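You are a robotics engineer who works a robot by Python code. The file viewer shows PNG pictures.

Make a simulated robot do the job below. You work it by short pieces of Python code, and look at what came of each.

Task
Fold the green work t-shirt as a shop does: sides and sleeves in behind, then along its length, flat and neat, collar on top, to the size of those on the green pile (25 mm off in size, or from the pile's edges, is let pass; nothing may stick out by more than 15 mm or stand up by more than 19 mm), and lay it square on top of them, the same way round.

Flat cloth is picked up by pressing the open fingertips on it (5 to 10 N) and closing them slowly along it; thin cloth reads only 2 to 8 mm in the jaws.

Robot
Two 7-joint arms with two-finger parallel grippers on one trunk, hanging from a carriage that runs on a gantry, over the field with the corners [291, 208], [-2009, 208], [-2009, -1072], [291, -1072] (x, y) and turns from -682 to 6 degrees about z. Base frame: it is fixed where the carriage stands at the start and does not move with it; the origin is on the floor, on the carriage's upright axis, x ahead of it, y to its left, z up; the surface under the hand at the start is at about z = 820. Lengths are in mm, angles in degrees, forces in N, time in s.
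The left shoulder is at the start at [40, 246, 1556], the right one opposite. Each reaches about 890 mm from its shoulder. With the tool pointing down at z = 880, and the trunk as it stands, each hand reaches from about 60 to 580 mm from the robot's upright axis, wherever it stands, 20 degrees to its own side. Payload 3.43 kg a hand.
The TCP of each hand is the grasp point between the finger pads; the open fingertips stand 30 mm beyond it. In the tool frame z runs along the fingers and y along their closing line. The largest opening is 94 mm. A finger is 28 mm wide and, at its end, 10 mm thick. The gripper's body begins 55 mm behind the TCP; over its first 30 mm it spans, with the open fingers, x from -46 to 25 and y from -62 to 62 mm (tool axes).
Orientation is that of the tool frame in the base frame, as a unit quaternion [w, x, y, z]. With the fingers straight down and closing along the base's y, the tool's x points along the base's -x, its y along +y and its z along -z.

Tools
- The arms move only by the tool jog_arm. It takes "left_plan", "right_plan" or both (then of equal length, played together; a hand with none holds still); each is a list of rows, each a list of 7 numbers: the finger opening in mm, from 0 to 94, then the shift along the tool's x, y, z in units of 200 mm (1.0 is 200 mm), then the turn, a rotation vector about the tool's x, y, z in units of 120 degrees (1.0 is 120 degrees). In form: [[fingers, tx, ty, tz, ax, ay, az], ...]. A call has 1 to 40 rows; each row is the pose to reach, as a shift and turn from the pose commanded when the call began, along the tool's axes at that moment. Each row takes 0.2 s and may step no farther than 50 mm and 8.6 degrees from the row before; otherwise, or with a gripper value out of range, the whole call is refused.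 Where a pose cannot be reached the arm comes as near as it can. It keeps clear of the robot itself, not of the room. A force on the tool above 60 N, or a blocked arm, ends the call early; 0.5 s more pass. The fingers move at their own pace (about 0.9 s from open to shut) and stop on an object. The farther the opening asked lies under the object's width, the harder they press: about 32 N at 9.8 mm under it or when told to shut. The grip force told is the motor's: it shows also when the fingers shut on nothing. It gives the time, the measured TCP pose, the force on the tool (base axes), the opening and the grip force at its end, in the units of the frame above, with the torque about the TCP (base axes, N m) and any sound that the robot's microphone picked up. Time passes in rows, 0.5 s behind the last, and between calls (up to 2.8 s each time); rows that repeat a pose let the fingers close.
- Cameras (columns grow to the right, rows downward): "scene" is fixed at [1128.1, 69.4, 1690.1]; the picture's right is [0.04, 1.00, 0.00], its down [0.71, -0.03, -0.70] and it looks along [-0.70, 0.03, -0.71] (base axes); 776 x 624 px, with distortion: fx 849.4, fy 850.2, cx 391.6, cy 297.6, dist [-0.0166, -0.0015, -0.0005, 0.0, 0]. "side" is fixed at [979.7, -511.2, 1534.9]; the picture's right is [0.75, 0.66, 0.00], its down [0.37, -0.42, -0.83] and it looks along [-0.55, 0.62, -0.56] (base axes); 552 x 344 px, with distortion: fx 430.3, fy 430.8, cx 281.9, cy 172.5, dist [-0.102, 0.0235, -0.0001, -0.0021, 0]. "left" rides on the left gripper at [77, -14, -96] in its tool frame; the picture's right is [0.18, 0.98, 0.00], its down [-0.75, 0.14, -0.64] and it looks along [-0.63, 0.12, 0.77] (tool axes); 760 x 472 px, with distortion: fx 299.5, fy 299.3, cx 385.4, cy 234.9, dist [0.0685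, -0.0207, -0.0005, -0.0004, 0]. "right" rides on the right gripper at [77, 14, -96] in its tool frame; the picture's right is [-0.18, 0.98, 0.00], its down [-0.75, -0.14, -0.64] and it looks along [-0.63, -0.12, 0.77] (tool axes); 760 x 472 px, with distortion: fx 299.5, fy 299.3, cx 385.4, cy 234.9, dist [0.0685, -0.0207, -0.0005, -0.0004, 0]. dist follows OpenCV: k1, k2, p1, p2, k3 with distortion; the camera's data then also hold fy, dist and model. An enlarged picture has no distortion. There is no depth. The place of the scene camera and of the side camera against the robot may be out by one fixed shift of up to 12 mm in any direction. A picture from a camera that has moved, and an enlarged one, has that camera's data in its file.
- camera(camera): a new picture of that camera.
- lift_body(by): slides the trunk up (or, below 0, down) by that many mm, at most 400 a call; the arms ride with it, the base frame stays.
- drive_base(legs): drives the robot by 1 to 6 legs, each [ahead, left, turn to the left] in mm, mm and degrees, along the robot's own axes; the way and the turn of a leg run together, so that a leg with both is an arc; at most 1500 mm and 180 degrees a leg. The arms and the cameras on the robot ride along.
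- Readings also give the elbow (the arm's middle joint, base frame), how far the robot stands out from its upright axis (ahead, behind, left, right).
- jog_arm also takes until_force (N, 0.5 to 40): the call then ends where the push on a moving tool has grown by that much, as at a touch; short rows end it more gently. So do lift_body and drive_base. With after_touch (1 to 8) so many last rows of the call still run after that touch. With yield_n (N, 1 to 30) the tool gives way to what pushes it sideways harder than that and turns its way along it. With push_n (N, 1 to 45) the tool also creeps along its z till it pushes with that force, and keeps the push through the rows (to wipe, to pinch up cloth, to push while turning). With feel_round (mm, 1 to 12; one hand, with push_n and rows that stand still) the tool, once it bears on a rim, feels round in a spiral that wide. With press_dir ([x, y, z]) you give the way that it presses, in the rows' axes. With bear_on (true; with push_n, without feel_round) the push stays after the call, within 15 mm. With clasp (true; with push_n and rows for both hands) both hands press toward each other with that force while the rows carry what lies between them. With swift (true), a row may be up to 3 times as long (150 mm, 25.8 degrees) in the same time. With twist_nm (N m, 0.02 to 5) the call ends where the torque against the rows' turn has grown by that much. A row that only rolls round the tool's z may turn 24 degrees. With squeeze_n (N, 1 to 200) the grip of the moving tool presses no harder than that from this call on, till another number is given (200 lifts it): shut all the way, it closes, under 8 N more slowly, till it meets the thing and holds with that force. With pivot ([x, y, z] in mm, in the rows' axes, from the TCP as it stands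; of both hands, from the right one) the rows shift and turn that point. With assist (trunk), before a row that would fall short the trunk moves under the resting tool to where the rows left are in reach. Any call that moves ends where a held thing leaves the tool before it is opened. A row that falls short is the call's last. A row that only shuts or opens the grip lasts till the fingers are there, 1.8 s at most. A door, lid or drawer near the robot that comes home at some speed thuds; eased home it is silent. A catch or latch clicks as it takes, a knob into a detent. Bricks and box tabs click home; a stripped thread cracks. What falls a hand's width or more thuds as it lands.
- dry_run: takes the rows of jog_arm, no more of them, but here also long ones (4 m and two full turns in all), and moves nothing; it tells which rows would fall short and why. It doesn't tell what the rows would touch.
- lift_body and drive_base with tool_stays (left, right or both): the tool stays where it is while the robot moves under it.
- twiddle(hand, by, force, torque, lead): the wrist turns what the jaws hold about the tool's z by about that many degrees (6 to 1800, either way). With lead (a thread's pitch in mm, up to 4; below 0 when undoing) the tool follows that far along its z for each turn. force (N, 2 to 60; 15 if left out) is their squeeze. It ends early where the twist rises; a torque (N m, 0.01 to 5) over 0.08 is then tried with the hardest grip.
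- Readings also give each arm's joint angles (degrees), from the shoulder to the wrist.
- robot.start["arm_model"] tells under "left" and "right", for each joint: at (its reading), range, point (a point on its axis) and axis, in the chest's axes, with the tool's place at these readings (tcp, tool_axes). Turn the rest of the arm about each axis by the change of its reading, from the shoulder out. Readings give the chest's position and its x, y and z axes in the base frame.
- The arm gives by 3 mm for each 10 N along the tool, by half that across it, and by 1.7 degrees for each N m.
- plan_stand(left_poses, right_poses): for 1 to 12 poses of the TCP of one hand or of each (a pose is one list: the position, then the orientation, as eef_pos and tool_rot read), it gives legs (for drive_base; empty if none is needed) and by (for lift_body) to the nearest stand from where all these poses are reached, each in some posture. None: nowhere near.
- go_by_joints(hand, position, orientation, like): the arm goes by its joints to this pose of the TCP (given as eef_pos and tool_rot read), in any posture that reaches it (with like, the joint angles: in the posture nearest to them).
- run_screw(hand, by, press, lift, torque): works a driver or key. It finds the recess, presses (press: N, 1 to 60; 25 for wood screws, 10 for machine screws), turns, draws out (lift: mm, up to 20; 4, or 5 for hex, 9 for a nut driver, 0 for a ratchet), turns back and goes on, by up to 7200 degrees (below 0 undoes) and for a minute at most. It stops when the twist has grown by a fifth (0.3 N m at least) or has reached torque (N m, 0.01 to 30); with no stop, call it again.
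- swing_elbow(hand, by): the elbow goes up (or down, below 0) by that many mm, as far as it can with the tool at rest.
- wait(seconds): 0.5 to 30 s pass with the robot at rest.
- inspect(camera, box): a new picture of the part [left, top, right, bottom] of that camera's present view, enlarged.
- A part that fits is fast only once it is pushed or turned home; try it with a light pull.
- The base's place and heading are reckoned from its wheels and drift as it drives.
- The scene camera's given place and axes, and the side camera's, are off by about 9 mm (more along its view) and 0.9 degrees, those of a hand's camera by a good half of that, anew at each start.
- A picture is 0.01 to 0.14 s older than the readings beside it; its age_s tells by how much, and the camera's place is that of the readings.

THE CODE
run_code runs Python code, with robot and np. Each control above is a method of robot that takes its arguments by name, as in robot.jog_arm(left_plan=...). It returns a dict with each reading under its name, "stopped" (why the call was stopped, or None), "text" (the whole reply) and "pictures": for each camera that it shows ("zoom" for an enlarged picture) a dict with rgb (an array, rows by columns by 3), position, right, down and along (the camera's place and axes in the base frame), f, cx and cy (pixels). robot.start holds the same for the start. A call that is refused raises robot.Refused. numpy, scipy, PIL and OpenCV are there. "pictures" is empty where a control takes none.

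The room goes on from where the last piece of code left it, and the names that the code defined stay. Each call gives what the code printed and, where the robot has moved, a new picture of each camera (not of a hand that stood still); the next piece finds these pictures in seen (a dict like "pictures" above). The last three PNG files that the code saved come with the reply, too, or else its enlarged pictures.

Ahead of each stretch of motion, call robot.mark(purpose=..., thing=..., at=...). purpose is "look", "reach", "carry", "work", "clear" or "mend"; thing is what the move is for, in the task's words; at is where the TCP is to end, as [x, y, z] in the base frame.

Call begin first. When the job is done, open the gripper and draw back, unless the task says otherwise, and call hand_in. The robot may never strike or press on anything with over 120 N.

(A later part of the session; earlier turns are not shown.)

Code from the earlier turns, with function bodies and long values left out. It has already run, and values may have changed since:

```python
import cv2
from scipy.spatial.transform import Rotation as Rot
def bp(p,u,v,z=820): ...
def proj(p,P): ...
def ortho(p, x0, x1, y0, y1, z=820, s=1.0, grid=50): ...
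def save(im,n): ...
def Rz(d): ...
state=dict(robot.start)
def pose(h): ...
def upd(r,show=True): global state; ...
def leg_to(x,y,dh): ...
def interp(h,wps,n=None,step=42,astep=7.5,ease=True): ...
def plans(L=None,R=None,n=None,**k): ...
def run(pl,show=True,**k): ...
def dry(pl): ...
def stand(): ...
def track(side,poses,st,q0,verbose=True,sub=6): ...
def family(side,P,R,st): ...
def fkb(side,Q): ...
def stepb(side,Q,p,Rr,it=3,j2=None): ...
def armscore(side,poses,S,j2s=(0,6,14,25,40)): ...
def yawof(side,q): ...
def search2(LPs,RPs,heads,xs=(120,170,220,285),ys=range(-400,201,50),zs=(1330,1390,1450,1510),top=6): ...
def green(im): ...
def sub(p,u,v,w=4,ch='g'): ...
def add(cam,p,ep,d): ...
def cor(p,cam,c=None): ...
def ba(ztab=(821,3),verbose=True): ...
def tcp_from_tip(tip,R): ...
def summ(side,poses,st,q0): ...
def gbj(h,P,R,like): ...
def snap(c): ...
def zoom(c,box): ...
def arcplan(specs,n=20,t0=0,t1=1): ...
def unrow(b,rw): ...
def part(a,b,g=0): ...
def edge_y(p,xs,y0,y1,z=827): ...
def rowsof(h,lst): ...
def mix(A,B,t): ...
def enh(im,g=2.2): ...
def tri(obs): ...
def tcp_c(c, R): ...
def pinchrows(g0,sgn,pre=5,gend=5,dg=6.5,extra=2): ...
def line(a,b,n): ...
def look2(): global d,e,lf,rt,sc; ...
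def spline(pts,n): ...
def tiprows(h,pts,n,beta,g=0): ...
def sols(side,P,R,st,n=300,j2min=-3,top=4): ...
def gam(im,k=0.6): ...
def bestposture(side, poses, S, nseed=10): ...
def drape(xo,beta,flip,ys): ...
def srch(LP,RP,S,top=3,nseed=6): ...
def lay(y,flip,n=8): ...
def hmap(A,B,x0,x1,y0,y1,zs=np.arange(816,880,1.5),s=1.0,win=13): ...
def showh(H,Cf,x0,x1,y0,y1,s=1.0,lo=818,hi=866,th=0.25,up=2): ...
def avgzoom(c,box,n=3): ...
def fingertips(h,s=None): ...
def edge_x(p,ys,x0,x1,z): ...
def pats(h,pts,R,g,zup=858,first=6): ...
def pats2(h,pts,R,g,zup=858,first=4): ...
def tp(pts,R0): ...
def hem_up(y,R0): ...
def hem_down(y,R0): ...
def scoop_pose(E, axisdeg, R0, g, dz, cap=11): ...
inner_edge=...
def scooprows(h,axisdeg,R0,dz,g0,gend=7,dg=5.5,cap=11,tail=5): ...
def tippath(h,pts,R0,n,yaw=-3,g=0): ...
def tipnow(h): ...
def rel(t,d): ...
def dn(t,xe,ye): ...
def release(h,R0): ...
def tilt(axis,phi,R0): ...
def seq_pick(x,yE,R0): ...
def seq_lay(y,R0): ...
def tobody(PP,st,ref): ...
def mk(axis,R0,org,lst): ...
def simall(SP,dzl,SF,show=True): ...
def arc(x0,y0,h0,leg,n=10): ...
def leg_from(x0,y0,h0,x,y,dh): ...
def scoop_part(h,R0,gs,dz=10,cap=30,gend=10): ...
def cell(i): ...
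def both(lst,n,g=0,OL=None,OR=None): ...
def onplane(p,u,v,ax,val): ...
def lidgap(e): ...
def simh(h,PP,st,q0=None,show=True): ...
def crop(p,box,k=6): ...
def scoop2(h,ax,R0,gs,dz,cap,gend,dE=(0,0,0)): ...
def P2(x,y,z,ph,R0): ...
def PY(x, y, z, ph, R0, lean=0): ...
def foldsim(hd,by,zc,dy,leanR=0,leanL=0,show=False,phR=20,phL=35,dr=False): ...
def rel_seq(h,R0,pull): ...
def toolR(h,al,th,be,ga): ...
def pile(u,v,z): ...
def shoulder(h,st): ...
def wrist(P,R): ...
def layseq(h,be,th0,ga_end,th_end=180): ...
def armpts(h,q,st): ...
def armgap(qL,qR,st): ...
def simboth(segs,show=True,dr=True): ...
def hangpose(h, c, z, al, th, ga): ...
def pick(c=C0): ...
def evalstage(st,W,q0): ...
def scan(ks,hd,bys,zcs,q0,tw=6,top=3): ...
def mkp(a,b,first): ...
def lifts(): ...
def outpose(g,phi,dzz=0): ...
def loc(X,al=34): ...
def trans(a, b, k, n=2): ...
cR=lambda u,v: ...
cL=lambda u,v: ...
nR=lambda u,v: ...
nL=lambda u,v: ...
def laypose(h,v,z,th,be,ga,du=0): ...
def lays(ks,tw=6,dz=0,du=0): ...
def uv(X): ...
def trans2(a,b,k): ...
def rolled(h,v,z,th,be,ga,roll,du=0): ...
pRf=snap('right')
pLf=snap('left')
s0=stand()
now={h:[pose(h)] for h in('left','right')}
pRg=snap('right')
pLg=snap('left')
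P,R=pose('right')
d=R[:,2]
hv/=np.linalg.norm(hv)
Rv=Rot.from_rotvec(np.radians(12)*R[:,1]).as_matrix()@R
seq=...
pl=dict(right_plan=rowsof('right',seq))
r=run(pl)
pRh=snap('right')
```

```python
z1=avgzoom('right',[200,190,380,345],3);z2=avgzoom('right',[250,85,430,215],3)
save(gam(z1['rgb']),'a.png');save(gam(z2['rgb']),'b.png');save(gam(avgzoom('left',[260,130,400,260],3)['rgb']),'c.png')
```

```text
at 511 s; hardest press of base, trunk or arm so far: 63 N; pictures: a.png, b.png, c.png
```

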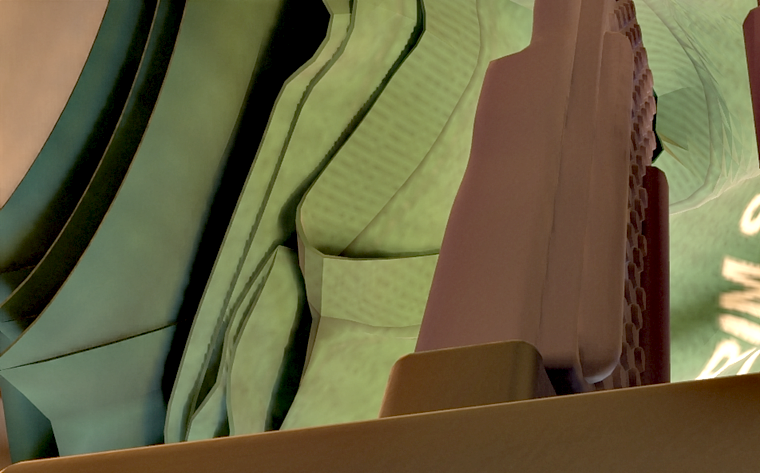

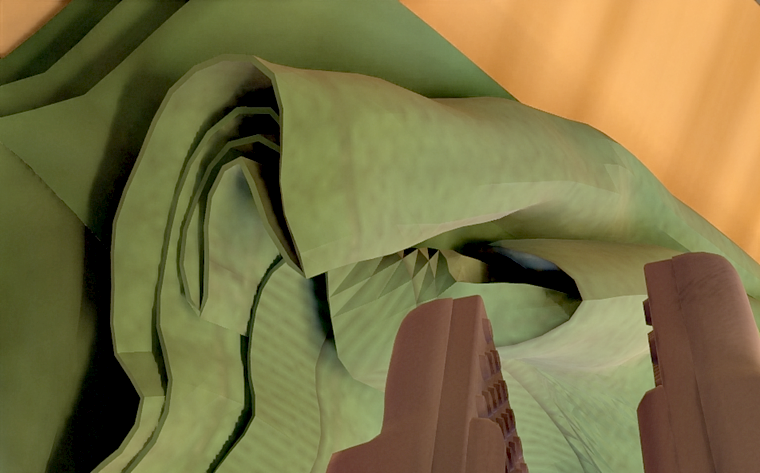

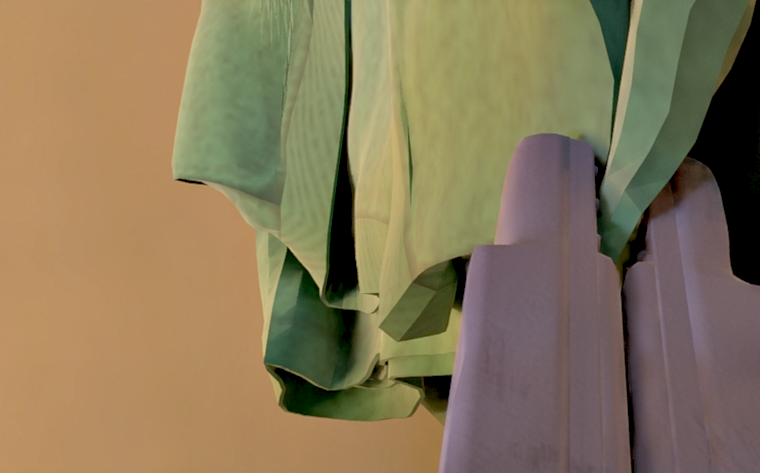

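```python
z3=avgzoom('left',[260,130,400,260],3)
def T(*o):
    X,e=tri(list(o));return uv(X),[list(x) for x in e]
def epi(pa,u,v,pb,zs):
    return [(z,proj(pb,bp(pa,u,v,z))[0].round()) for z in zs]
im=gam(z3['rgb']).copy()
for nm,(pa,u,v),col in[('tip',(z2,305,277),(255,0,0)),('top',(z2,280,95),(255,255,0)),('shoulder',(z2,581,300),(0,255,255)),('farneck',(z2,328,272),(255,0,255)),('nearneck',(z1,300,215),(0,0,255)),('hem',(z2,113,260),(255,255,255))]:
    for z in range(880,951,10):
        q=proj(z3,bp(pa,u,v,z))[0];cv2.circle(im,(int(q[0]),int(q[1])),2,col,-1)
        if z%20==0:cv2.putText(im,str(z),(int(q[0])+2,int(q[1])-3),0,0.3,col,1)
    print(nm,[list(uv(bp(pa,u,v,z))) for z in(890,910,930)])
save(cv2.resize(im,None,fx=1.6,fy=1.6),'a.png')
```

```text
tip [[np.float64(71.0), np.float64(120.0), np.float64(890.0)], [np.float64(70.0), np.float64(134.0), np.float64(910.0)], [np.float64(69.0), np.float64(148.0), np.float64(930.0)]]
top [[np.float64(102.0), np.float64(141.0), np.float64(890.0)], [np.float64(98.0), np.float64(153.0), np.float64(910.0)], [np.float64(93.0), np.float64(165.0), np.float64(930.0)]]
shoulder [[np.float64(98.0), np.float64(35.0), np.float64(890.0)], [np.float64(94.0), np.float64(57.0), np.float64(910.0)], [np.float64(91.0), np.float64(80.0), np.float64(930.0)]]
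farneck [[np.float64(75.0), np.float64(115.0), np.float64(890.0)], [np.float64(73.0), np.float64(130.0), np.float64(910.0)], [np.float64(71.0), np.float64(144.0), np.float64(930.0)]]
nearneck [[np.float64(-16.0), np.float64(134.0), np.float64(890.0)], [np.float64(-9.0), np.float64(147.0), np.float64(910.0)], [np.float64(-2.0), np.float64(160.0), np.float64(930.0)]]
hem [[np.float64(59.0), np.float64(161.0), np.float64(890.0)], [np.float64(59.0), np.float64(171.0), np.float64(910.0)], [np.float64(59.0), np.float64(181.0), np.float64(930.0)]]
at 511 s; hardest press of base, trunk or arm so far: 63 N; pictures: a.png
```

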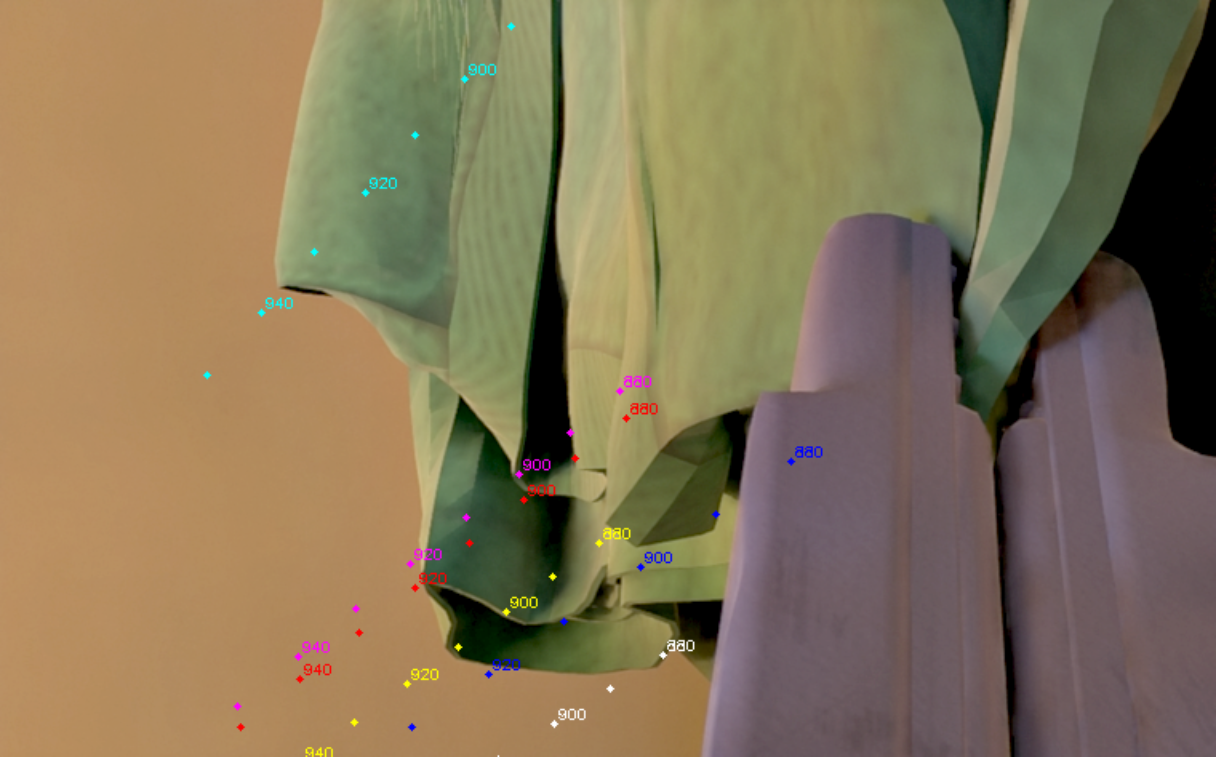

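```python
def Rout(az,el,spin=0):
    # fingers point at azimuth az (pile frame, 0=+u), el degrees below level; tool x level, to the left of the fingers
    a,e=np.radians([az-4,el]);d=np.array([np.cos(a)*np.cos(e),np.sin(a)*np.cos(e),-np.sin(e)]);x=np.array([-np.sin(a),np.cos(a),0])
    R=np.stack([x,np.cross(d,x),d],1);return R@Rz(spin)
def PT(u,v,z,R): return tcp_from_tip(pile(u,v,z),R),R
for az,el in((-12,42),(-20,38)):
    R=Rout(az,el);PP=[PT(50,143,950,R),PT(48,140,900,R),PT(95,140,901,R),PT(125,140,903,R),PT(152,138,892,R)]
    Q=simboth([(stand(),{'right':PP,'left':[pose('left')]*5})])
```

```text
0 [ 53 -18 -40  46 -39 -13 113] [  65   29  -36   64  -68  -81 -148] err [0 0] gap 44 elL [501 417 973] lid 606 ymax 417 elRz 1041
1 [ 53 -18 -40  46 -39 -13 113] [  62   32  -43   66  -60  -76 -149] err [0 0] gap 4 elL [501 417 973] lid 606 ymax 417 elRz 1027
2 [ 53 -18 -40  46 -39 -13 113] [  69   30  -52   53  -48  -67 -158] err [0 0] gap 37 elL [501 417 973] lid 606 ymax 417 elRz 1056
3 [ 53 -18 -40  46 -39 -13 113] [  74   27  -56   42  -42  -61 -165] err [0 0] gap 63 elL [501 417 973] lid 606 ymax 417 elRz 1073
4 [ 53 -18 -40  46 -39 -13 113] [  78   21  -61   26  -35  -52 -171] err [0 0] gap 71 elL [501 417 973] lid 606 ymax 417 elRz 1091
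dry: every row is in reach
0 [ 53 -18 -40  46 -39 -13 113] [  67   26  -40   62  -64  -87 -144] err [0 0] gap 37 elL [501 417 973] lid 606 ymax 417 elRz 1044
1 [ 53 -18 -40  46 -39 -13 113] [  65   29  -48   62  -58  -82 -142] err [0 0] gap -3 elL [501 417 973] lid 606 ymax 417 elRz 1032
2 [ 53 -18 -40  46 -39 -13 113] [  72   27  -58   49  -46  -72 -151] err [0 0] gap 31 elL [501 417 973] lid 606 ymax 417 elRz 1064
3 [ 53 -18 -40  46 -39 -13 113] [  76   23  -62   37  -39  -65 -158] err [0 0] gap 53 elL [501 417 973] lid 606 ymax 417 elRz 1081
4 [ 53 -18 -40  46 -39 -13 113] [  79   15  -63   18  -27  -56 -171] err [0 0] gap 43 elL [501 417 973] lid 606 ymax 417 elRz 1093
dry: every row is in reach
at 511 s; hardest press of base, trunk or arm so far: 63 N; pictures: scene, side
```

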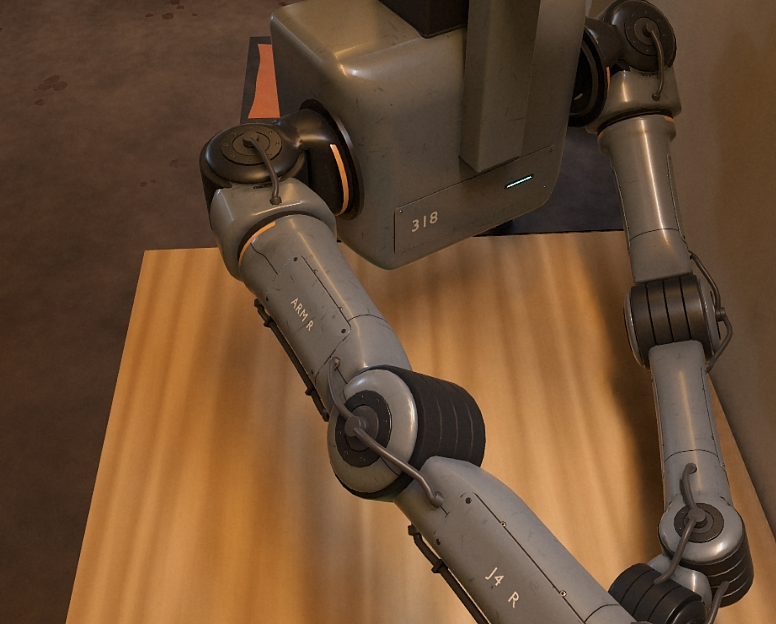

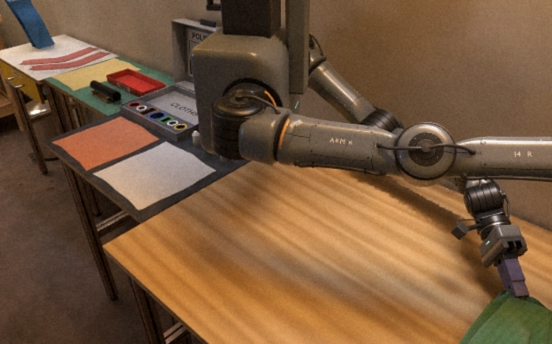

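```python
R1=Rout(-14,54)
wps=[(*PT(54,146,945,R1),0),(*PT(51,141,902,R1),0)]
Q=simboth([(stand(),{'right':[w[:2] for w in wps],'left':[pose('left')]*2})],dr=False)
pl=plans(R=wps,n=9);assert dry(pl)
robot.mark(purpose='mend',thing='green work t-shirt: rolled far corner',at=[float(v) for v in wps[-1][0]])
r=run(pl);print(uv(tipnow('right')))
pRi=snap('right');save(gam(zoom('right',[280,40,580,260])['rgb']),'a.png');save(gam(zoom('left',[230,60,470,280])['rgb']),'b.png')
```

```text
0 [ 53 -18 -40  46 -39 -13 113] [  72   22  -27   47  -73  -81 -152] err [0 0] gap 64 elL [501 417 973] lid 606 ymax 417 elRz 1072
1 [ 53 -18 -40  46 -39 -13 113] [  67   24  -31   50  -69  -77 -152] err [0 0] gap 44 elL [501 417 973] lid 606 ymax 417 elRz 1047
dry: every row is in reach
t 513.1 stopped None base [292.6, 161.8, 28.7] chest [291.0, 163.0, 1145.6]
left [959.5, 183.4, 903.2] [0.222, -0.322, 0.754, -0.528] F [-4.0, -1.4, 0.8] open 5.0 grip 22.3 q [52.9, -18.2, -40.2, 45.6, -39.5, -13.0, 113.2]
right [1115.6, 175.9, 925.6] [0.25, 0.77, 0.557, 0.182] F [1.3, -1.6, -1.0] open 0.0 grip 25.4 q [67.3, 24.6, -31.4, 50.3, -69.5, -76.6, -150.5]
["right joints allow a turn about the tool's z of: [360.0, -50.0]", 'hardest press of base, trunk or arm so far: 63 N', 'stops so far: 5']
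[ 51. 141. 901.]
at 513 s; hardest press of base, trunk or arm so far: 63 N; pictures: scene, right, side, a.png, b.png
```

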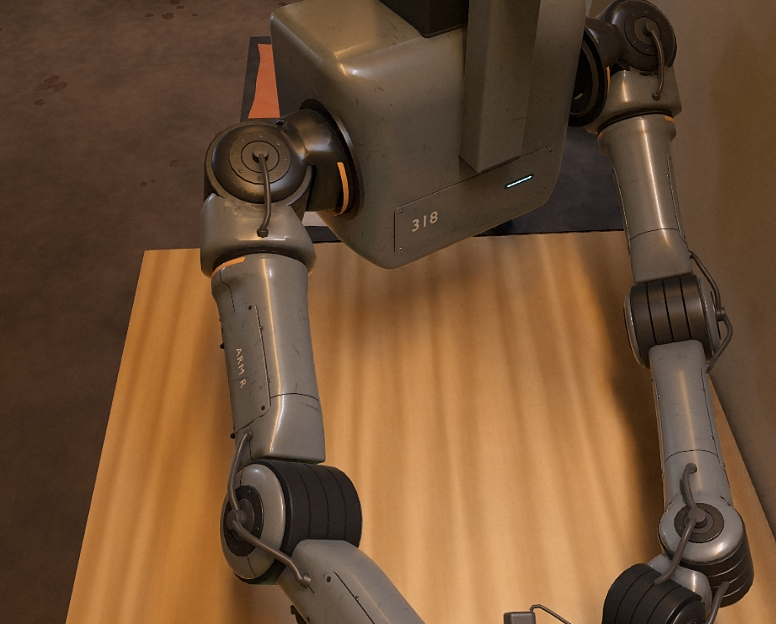

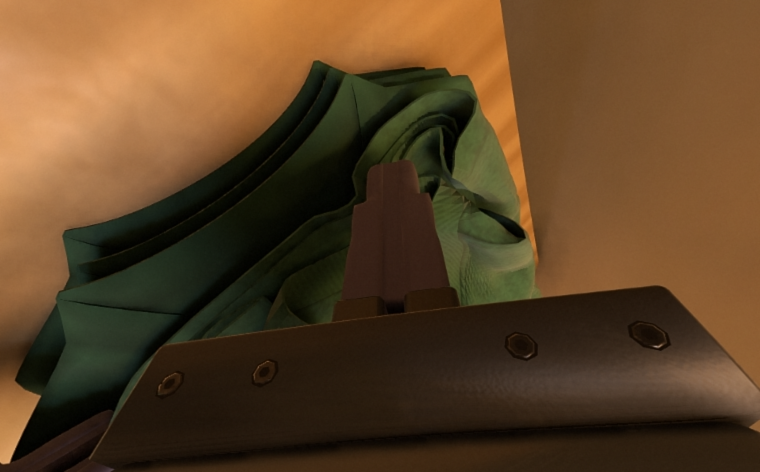

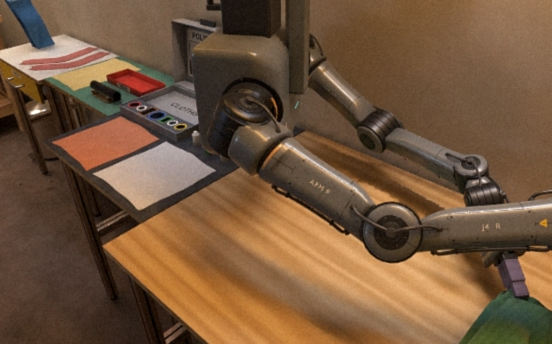

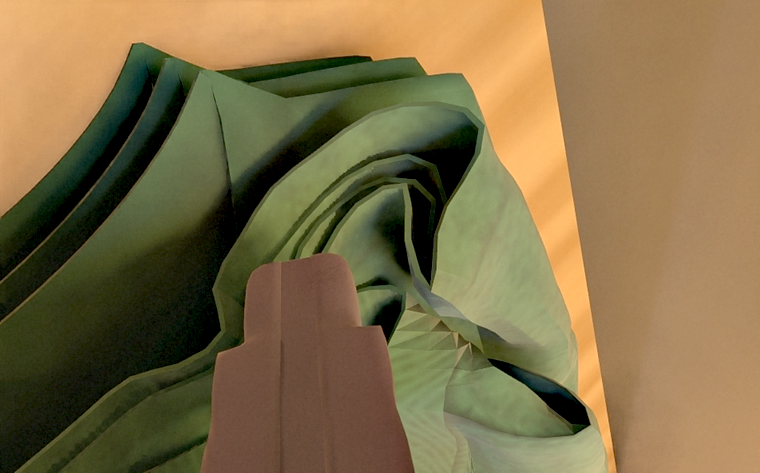

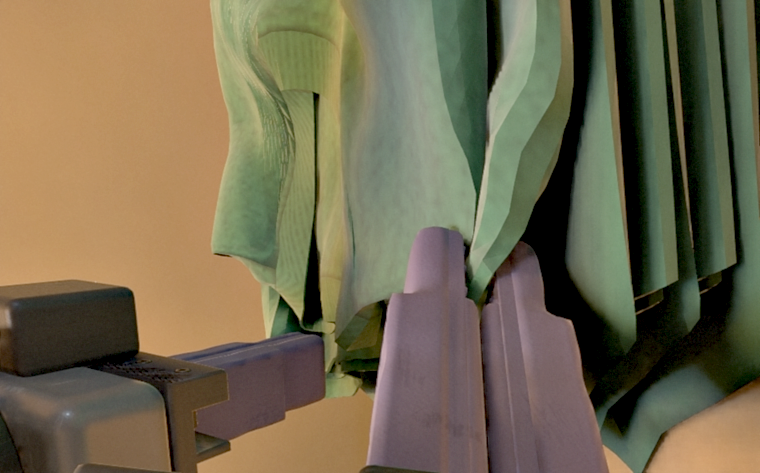

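```python
wps=[(*PT(70,137,899,Rout(-14,50)),0),(*PT(95,135,901,Rout(-14,46)),0),(*PT(122,135,903,Rout(-13,44)),0),(*PT(150,136,895,Rout(-12,43)),0)]
pl=plans(R=wps,n=12);assert dry(pl)
robot.mark(purpose='mend',thing='green work t-shirt: unroll the far corner',at=[float(v) for v in wps[-1][0]])
r=run(pl);print(uv(tipnow('right')))
pRj=snap('right');save(gam(zoom('right',[200,60,560,320])['rgb']),'a.png');save(gam(zoom('left',[230,60,470,280])['rgb']),'b.png')
```

```text
dry: every row is in reach
t 516.1 stopped None base [292.6, 161.8, 28.7] chest [291.0, 163.0, 1144.2]
left [959.5, 183.3, 903.2] [0.221, -0.322, 0.754, -0.528] F [-2.4, -0.2, 0.9] open 5.0 grip 22.3 q [53.0, -18.2, -40.2, 45.8, -39.6, -13.1, 113.3]
right [1210.7, 164.0, 916.0] [0.317, 0.733, 0.551, 0.241] F [-0.1, -2.8, -1.2] open 0.0 grip 24.7 q [81.3, 20.3, -67.7, 22.4, -40.9, -46.6, -163.6]
["right joints allow a turn about the tool's z of: [360.0, -10.0]", 'hardest press of base, trunk or arm so far: 63 N', 'stops so far: 5']
[151. 136. 896.]
at 516 s; hardest press of base, trunk or arm so far: 63 N; pictures: scene, right, side, a.png, b.png
```

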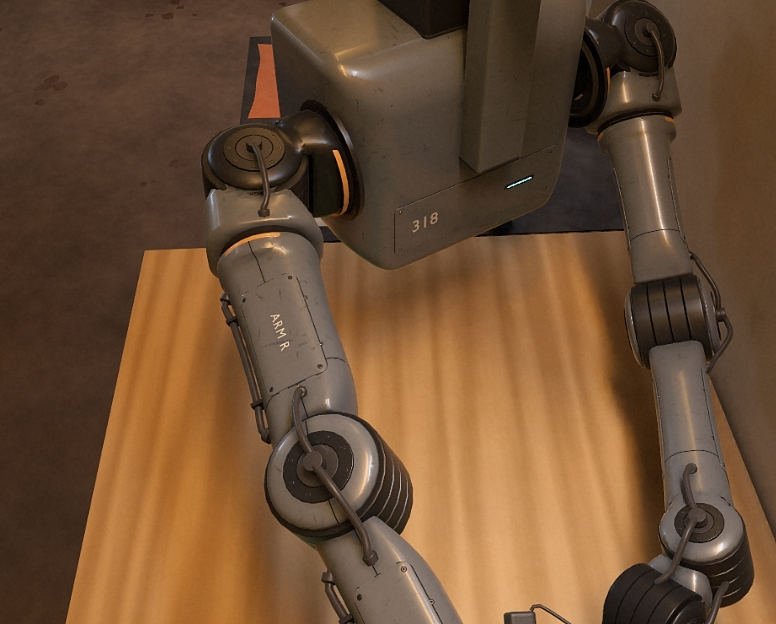

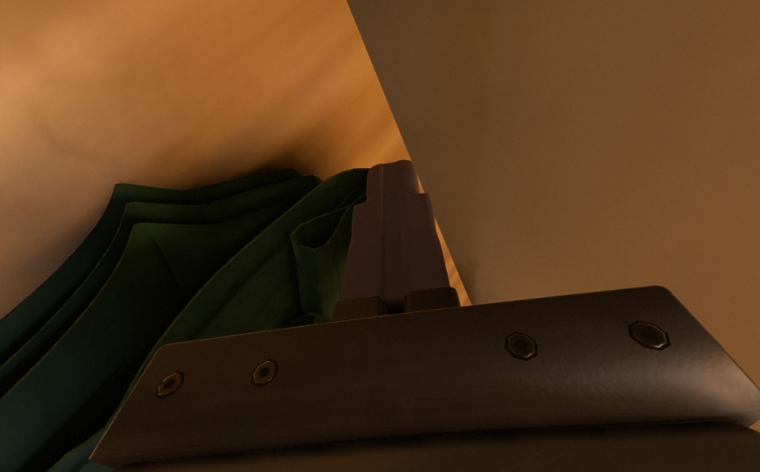

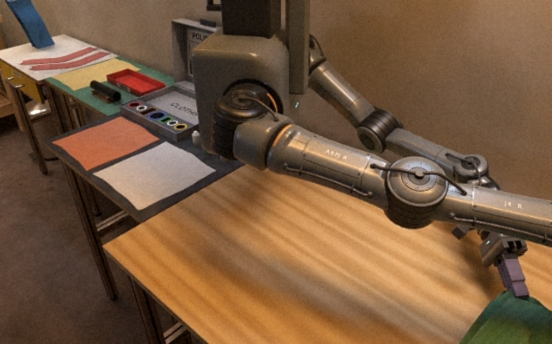

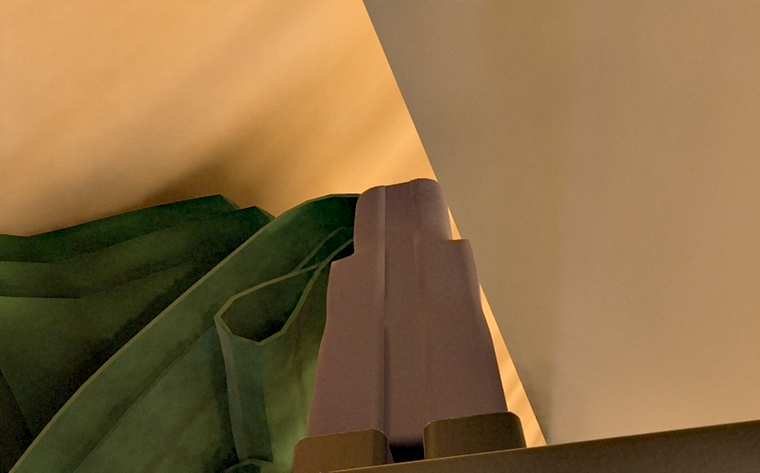

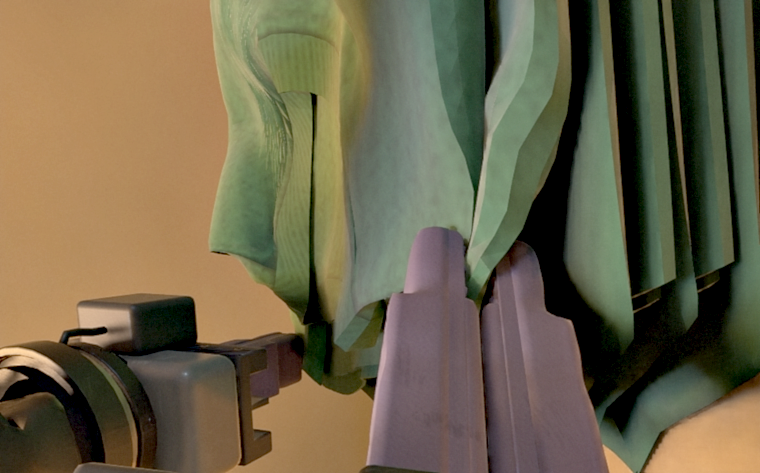

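```python
wps=[(*PT(149,137,925,Rout(-12,43)),0),(*PT(120,120,975,Rout(-8,52)),0),(*PT(82,70,1000,Rout(-4,62)),0)]
Q=simboth([(stand(),{'right':[w[:2] for w in wps],'left':[pose('left')]*3})],dr=False)
pl=plans(R=wps,n=8);assert dry(pl)
robot.mark(purpose='look',thing='green work t-shirt: far corner',at=[float(v) for v in wps[-1][0]])
r=run(pl);print(uv(tipnow('right')))
pRk=snap('right');save(gam(pRk['rgb']),'a.png');save(gam(ortho(pRk,900,1280,-60,260,z=885,s=2.5,grid=25)),'b.png');print(uv(pRk['position']))
```

```text
0 [ 53 -18 -40  46 -40 -13 113] [  84   21  -67   24  -45  -48 -163] err [0 0] gap 99 elL [501 417 973] lid 606 ymax 417 elRz 1121
1 [ 53 -18 -40  46 -40 -13 113] [  89   25  -60   27  -64  -49 -160] err [0 0] gap 131 elL [501 417 973] lid 606 ymax 417 elRz 1155
2 [ 53 -18 -40  46 -40 -13 113] [  92   31  -54   30  -83  -46 -156] err [0 0] gap 145 elL [501 417 973] lid 606 ymax 417 elRz 1175
dry: every row is in reach
t 518.1 stopped None base [292.6, 161.7, 28.7] chest [291.0, 162.9, 1144.3]
left [959.6, 183.3, 903.4] [0.222, -0.322, 0.754, -0.527] F [-2.5, -0.3, 1.1] open 5.0 grip 22.1 q [53.0, -18.1, -40.2, 45.8, -39.6, -13.1, 113.3]
right [1145.1, 99.6, 1026.5] [0.182, 0.73, 0.64, 0.158] F [0.2, -2.1, -0.8] open 0.0 grip 24.8 q [92.5, 30.8, -54.7, 29.9, -82.8, -45.4, -156.4]
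["right joints allow a turn about the tool's z of: [360.0, -20.0]", 'hardest press of base, trunk or arm so far: 63 N', 'stops so far: 5']
[  82.   71. 1000.]
[  39.  148. 1111.]
at 518 s; hardest press of base, trunk or arm so far: 63 N; pictures: scene, right, side, a.png, b.png
```

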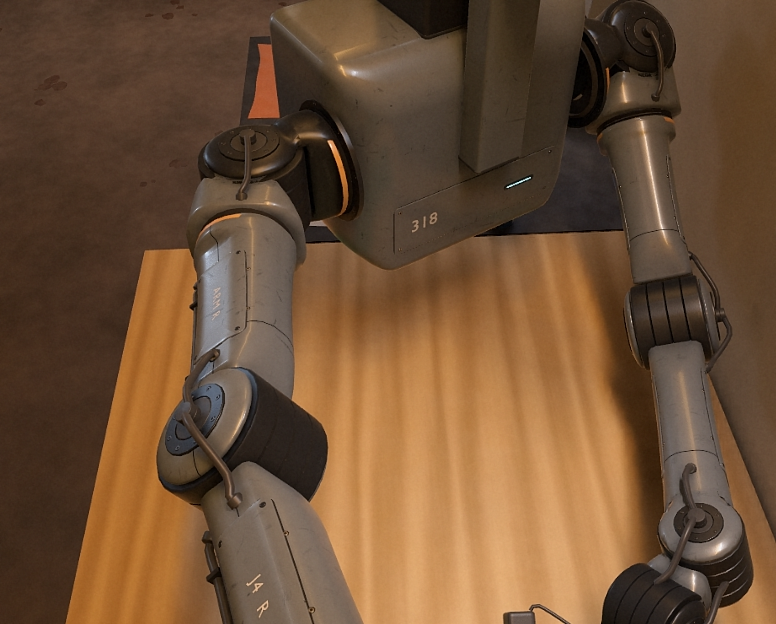

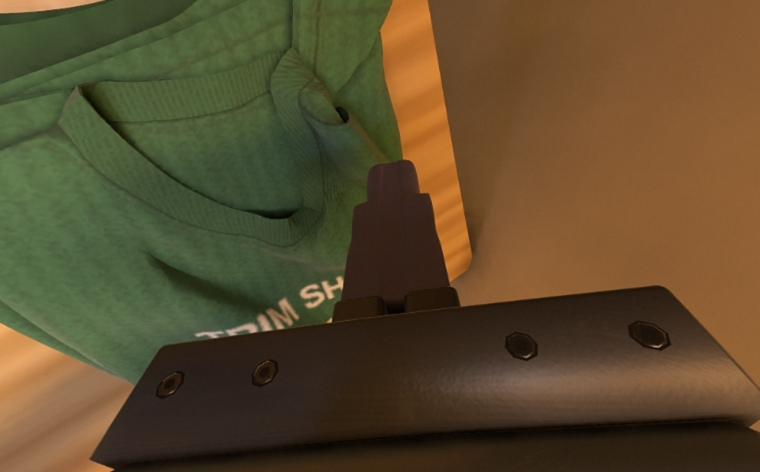

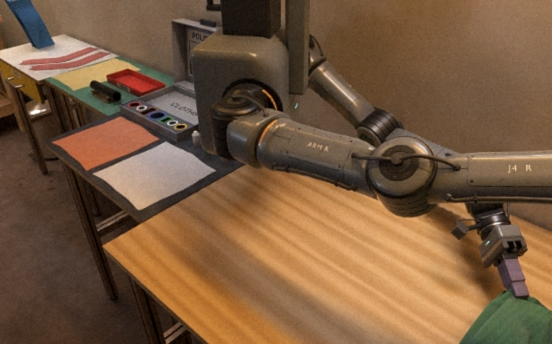

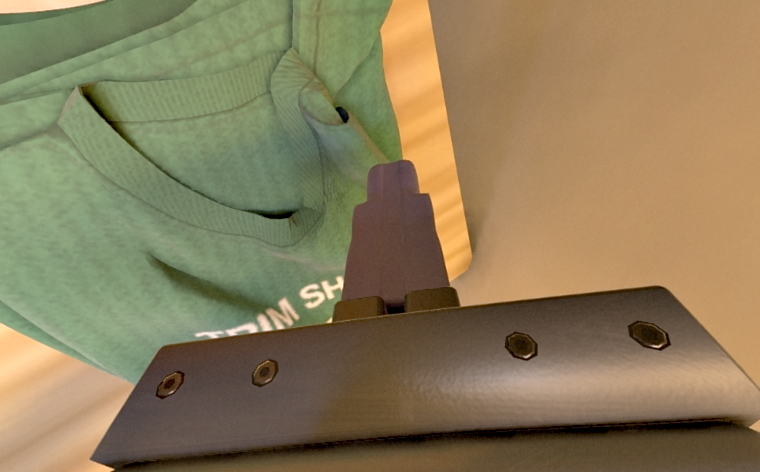

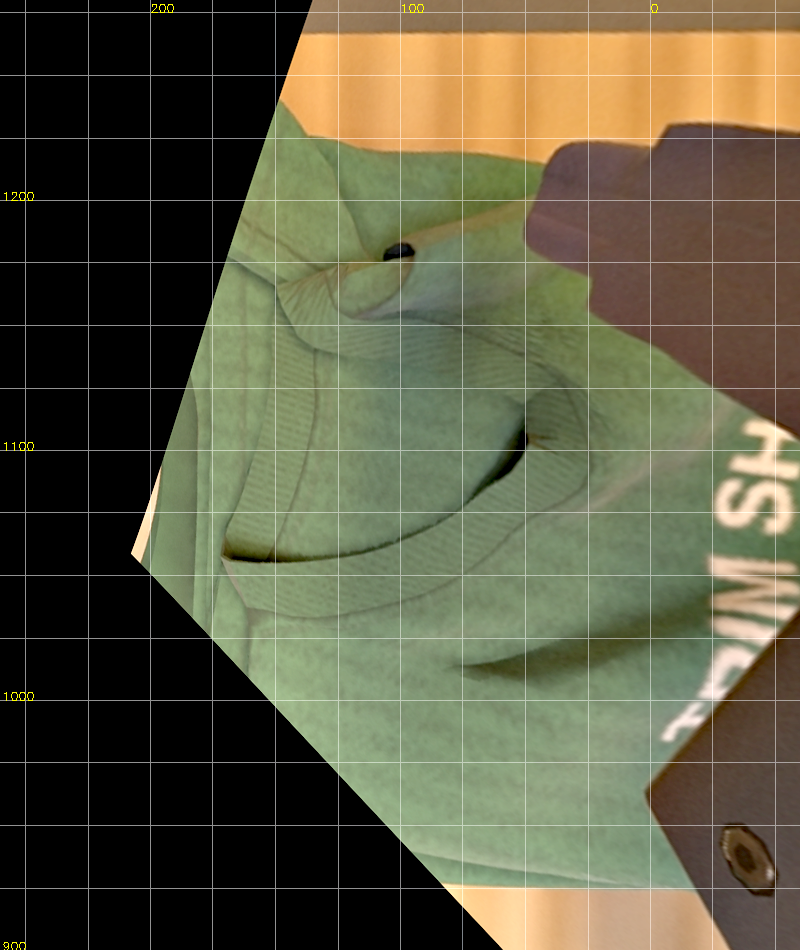

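```python
wps=[(*PT(95,122,980,Rout(-4,60)),30)]
pl=plans(R=wps,n=4);assert dry(pl)
robot.mark(purpose='reach',thing='green work t-shirt: far hem flap',at=[float(v) for v in wps[-1][0]])
r=run(pl);print(uv(tipnow('right')))
pRl=snap('right');save(gam(zoom('right',[170,10,500,250])['rgb']),'a.png');save(gam(ortho(pRl,900,1280,-60,260,z=885,s=2.5,grid=25)),'b.png');print(uv(pRl['position']))
save(gam(zoom('left',[230,60,470,280])['rgb']),'c.png')
```

```text
dry: every row is in reach
t 519.5 stopped None base [292.6, 161.8, 28.7] chest [290.9, 163.1, 1144.3]
left [959.4, 183.4, 903.2] [0.222, -0.322, 0.754, -0.527] F [-2.1, -0.4, 0.5] open 5.0 grip 21.5 q [53.0, -18.1, -40.2, 45.8, -39.6, -13.1, 113.3]
right [1160.7, 150.1, 1005.7] [0.196, 0.729, 0.633, 0.169] F [1.6, -2.2, -0.6] open 30.1 grip 0.0 q [93.0, 22.1, -56.9, 18.4, -71.1, -45.6, -163.5]
["right joints allow a turn about the tool's z of: [360.0, -10.0]", 'hardest press of base, trunk or arm so far: 63 N', 'stops so far: 5']
[ 95. 122. 980.]
[  49.  199. 1088.]
at 519 s; hardest press of base, trunk or arm so far: 63 N; pictures: scene, right, side, a.png, b.png, c.png
```

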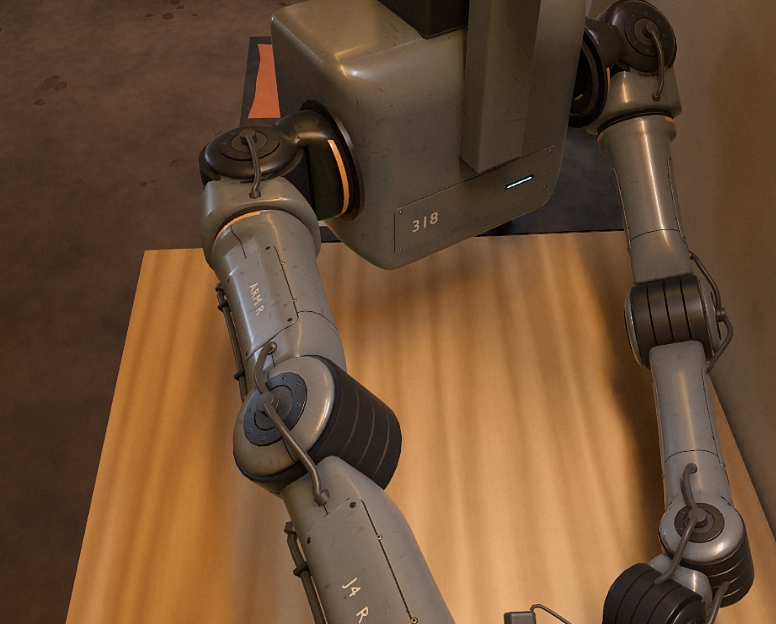

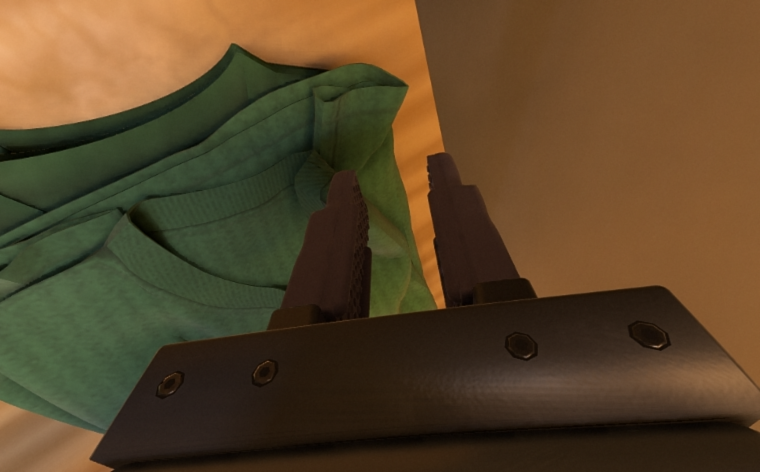

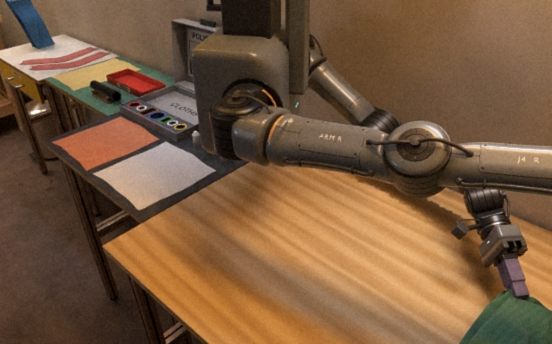

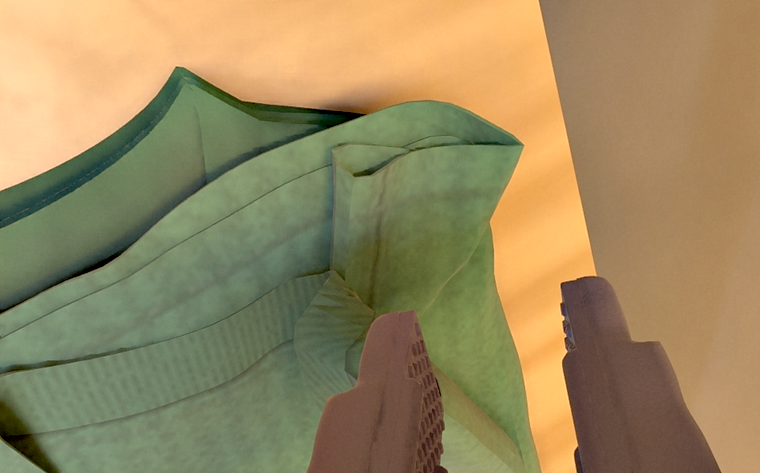

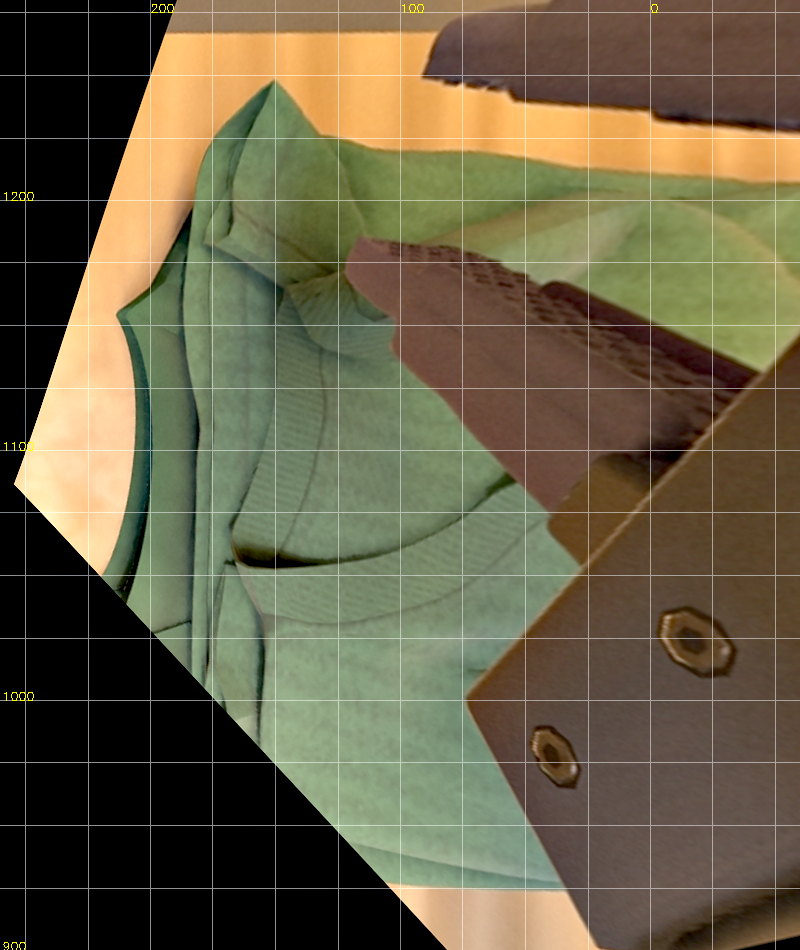

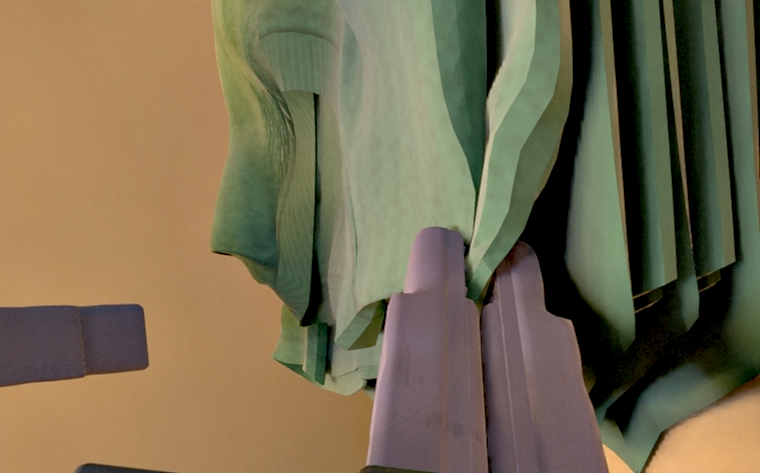

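```python
zA=avgzoom('right',[280,50,430,170],3);zB=avgzoom('left',[290,190,400,260],3)
save(gam(zA['rgb']),'a.png');save(gam(zB['rgb']),'b.png');save(gam(crop(pRj,[270,150,400,300],5)['rgb']),'c.png')
```

```text
at 519 s; hardest press of base, trunk or arm so far: 63 N; pictures: a.png, b.png, c.png
```

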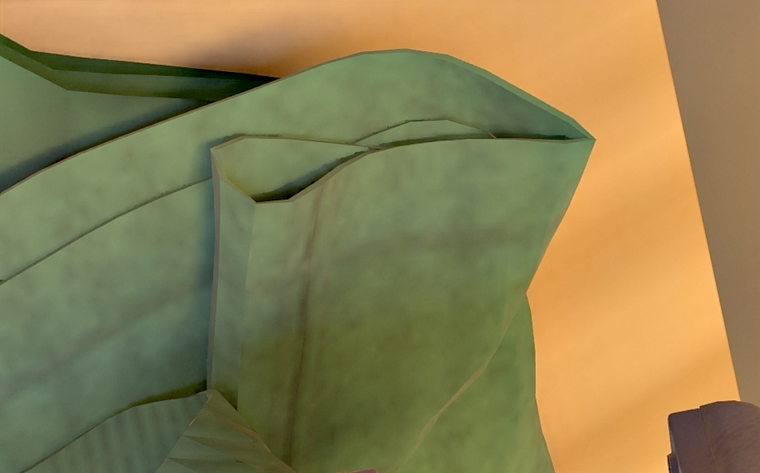

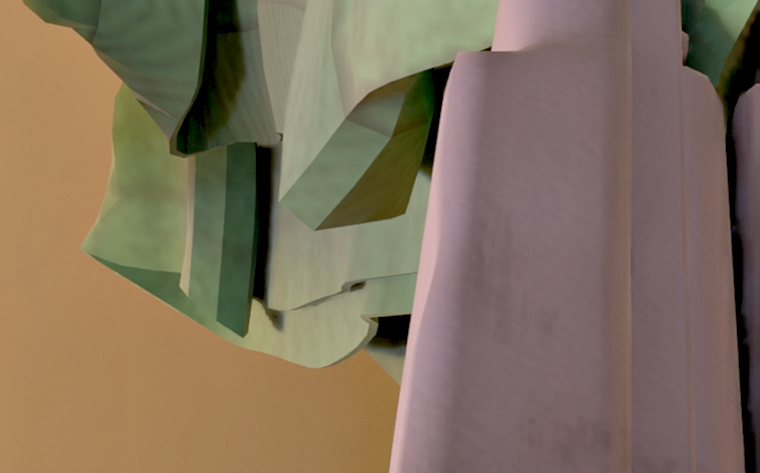

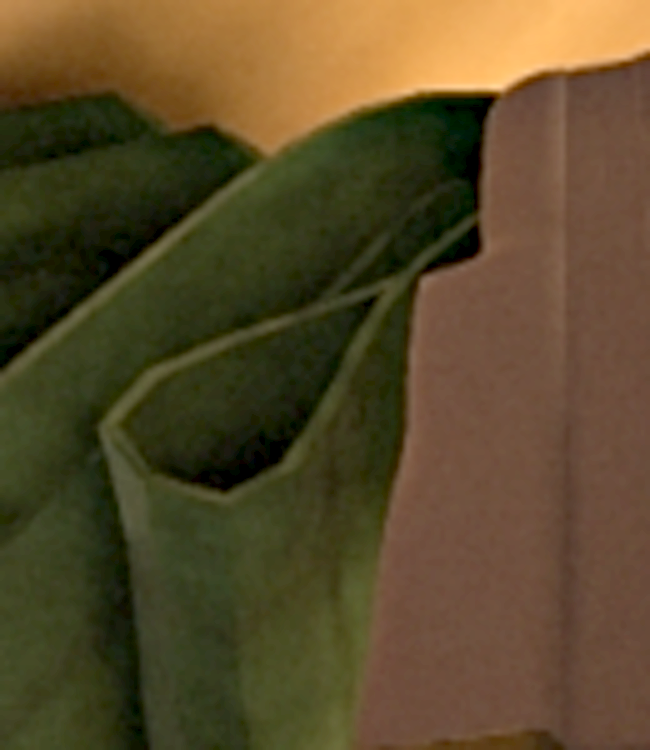

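```python
def T(*o):
    X,e=tri(list(o));return uv(X).tolist(),np.abs(e).max()
print('tip',T((zA,594,139),(zB,81,247)))
print('seam low',T((zA,212,150),(zB,247,335)))
print('seam top',T((zA,256,201),(zB,189,294)),T((zA,291,199),(zB,180,288)))
print('neck pt',T((zA,211,390),(zB,173,153)))
for nm,(u,v) in(('body top layer edge',(205,180)),('body bottom layer edge',(410,50)),('flap edge low',(209,385))):print(nm,[uv(bp(zA,u,v,z)).tolist() for z in(875,882,890)])
print('body top layer edge', [uv(onplane(zB,272,308,0,x)).tolist() for x in(1150,1175,1200)])
```

```text
tip ([156.0, 136.0, 905.0], np.float64(0.3))
seam low ([100.0, 153.0, 886.0], np.float64(2.5))
seam top ([102.0, 146.0, 895.0], np.float64(0.2)) ([107.0, 145.0, 896.0], np.float64(1.8))
neck pt ([83.0, 123.0, 899.0], np.float64(3.2))
body top layer edge [[100.0, 147.0, 875.0], [99.0, 148.0, 882.0], [97.0, 150.0, 890.0]]
body bottom layer edge [[142.0, 152.0, 875.0], [139.0, 154.0, 882.0], [135.0, 155.0, 890.0]]
flap edge low [[87.0, 116.0, 875.0], [86.0, 118.0, 882.0], [84.0, 122.0, 890.0]]
body top layer edge [[68.0, 148.0, 888.0], [93.0, 149.0, 883.0], [118.0, 150.0, 878.0]]
at 519 s; hardest press of base, trunk or arm so far: 63 N; pictures: none, as the robot has not moved
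```

```python
Rf=Rout(-15,66);yv=Rf[:,1]*np.sign(Rf[2,1])   # toward the upper, outer finger
print(yv.round(2))
Ef=pile(115,140,0)
def fp(g,zlow=885.5,E=Ef,R=Rf):
    up=np.array([E[0],E[1],zlow+g*yv[2]]);return tcp_from_tip(up-yv*g/2,R),R
P0,_=fp(29)
wps=[(P0+[0,0,30],Rf,29),(P0,Rf,29)]
Q=simboth([(stand(),{'right':[w[:2] for w in wps],'left':[pose('left')]*2})],dr=False)
pl=plans(R=wps,n=7)
if dry(pl):
    robot.mark(purpose='reach',thing='green work t-shirt: far hem flap',at=[float(v) for v in P0])
    r=run(pl);print([uv(e) for e in inner_edge('right',-19)])
    save(gam(zoom('right',[280,80,500,240])['rgb']),'a.png');save(gam(zoom('left',[250,160,420,270])['rgb']),'b.png')
```

```text
[ 0.9 -0.3  0.4]
0 [ 53 -18 -40  46 -39 -13 113] [  88   16  -41   10  -55  -58 -171] err [ 0 12] gap 100 elL [501 417 972] lid 606 ymax 417 elRz 1155
1 [ 53 -18 -40  46 -39 -13 113] [  85   16  -43   10  -53  -56 -171] err [ 0 12] gap 84 elL [501 417 972] lid 606 ymax 417 elRz 1140
dry: right hand would fall short: row 2, 3, 4, 5, 6, 7 (row 2: joint 4, 7 at its end (1 is at the shoulder); short by 7.0 mm and 1.0 degrees; another posture of the arm reaches the last pose; with assist the robot looks for a place from which the rows are in reach)
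at 519 s; hardest press of base, trunk or arm so far: 63 N; pictures: scene, side
```

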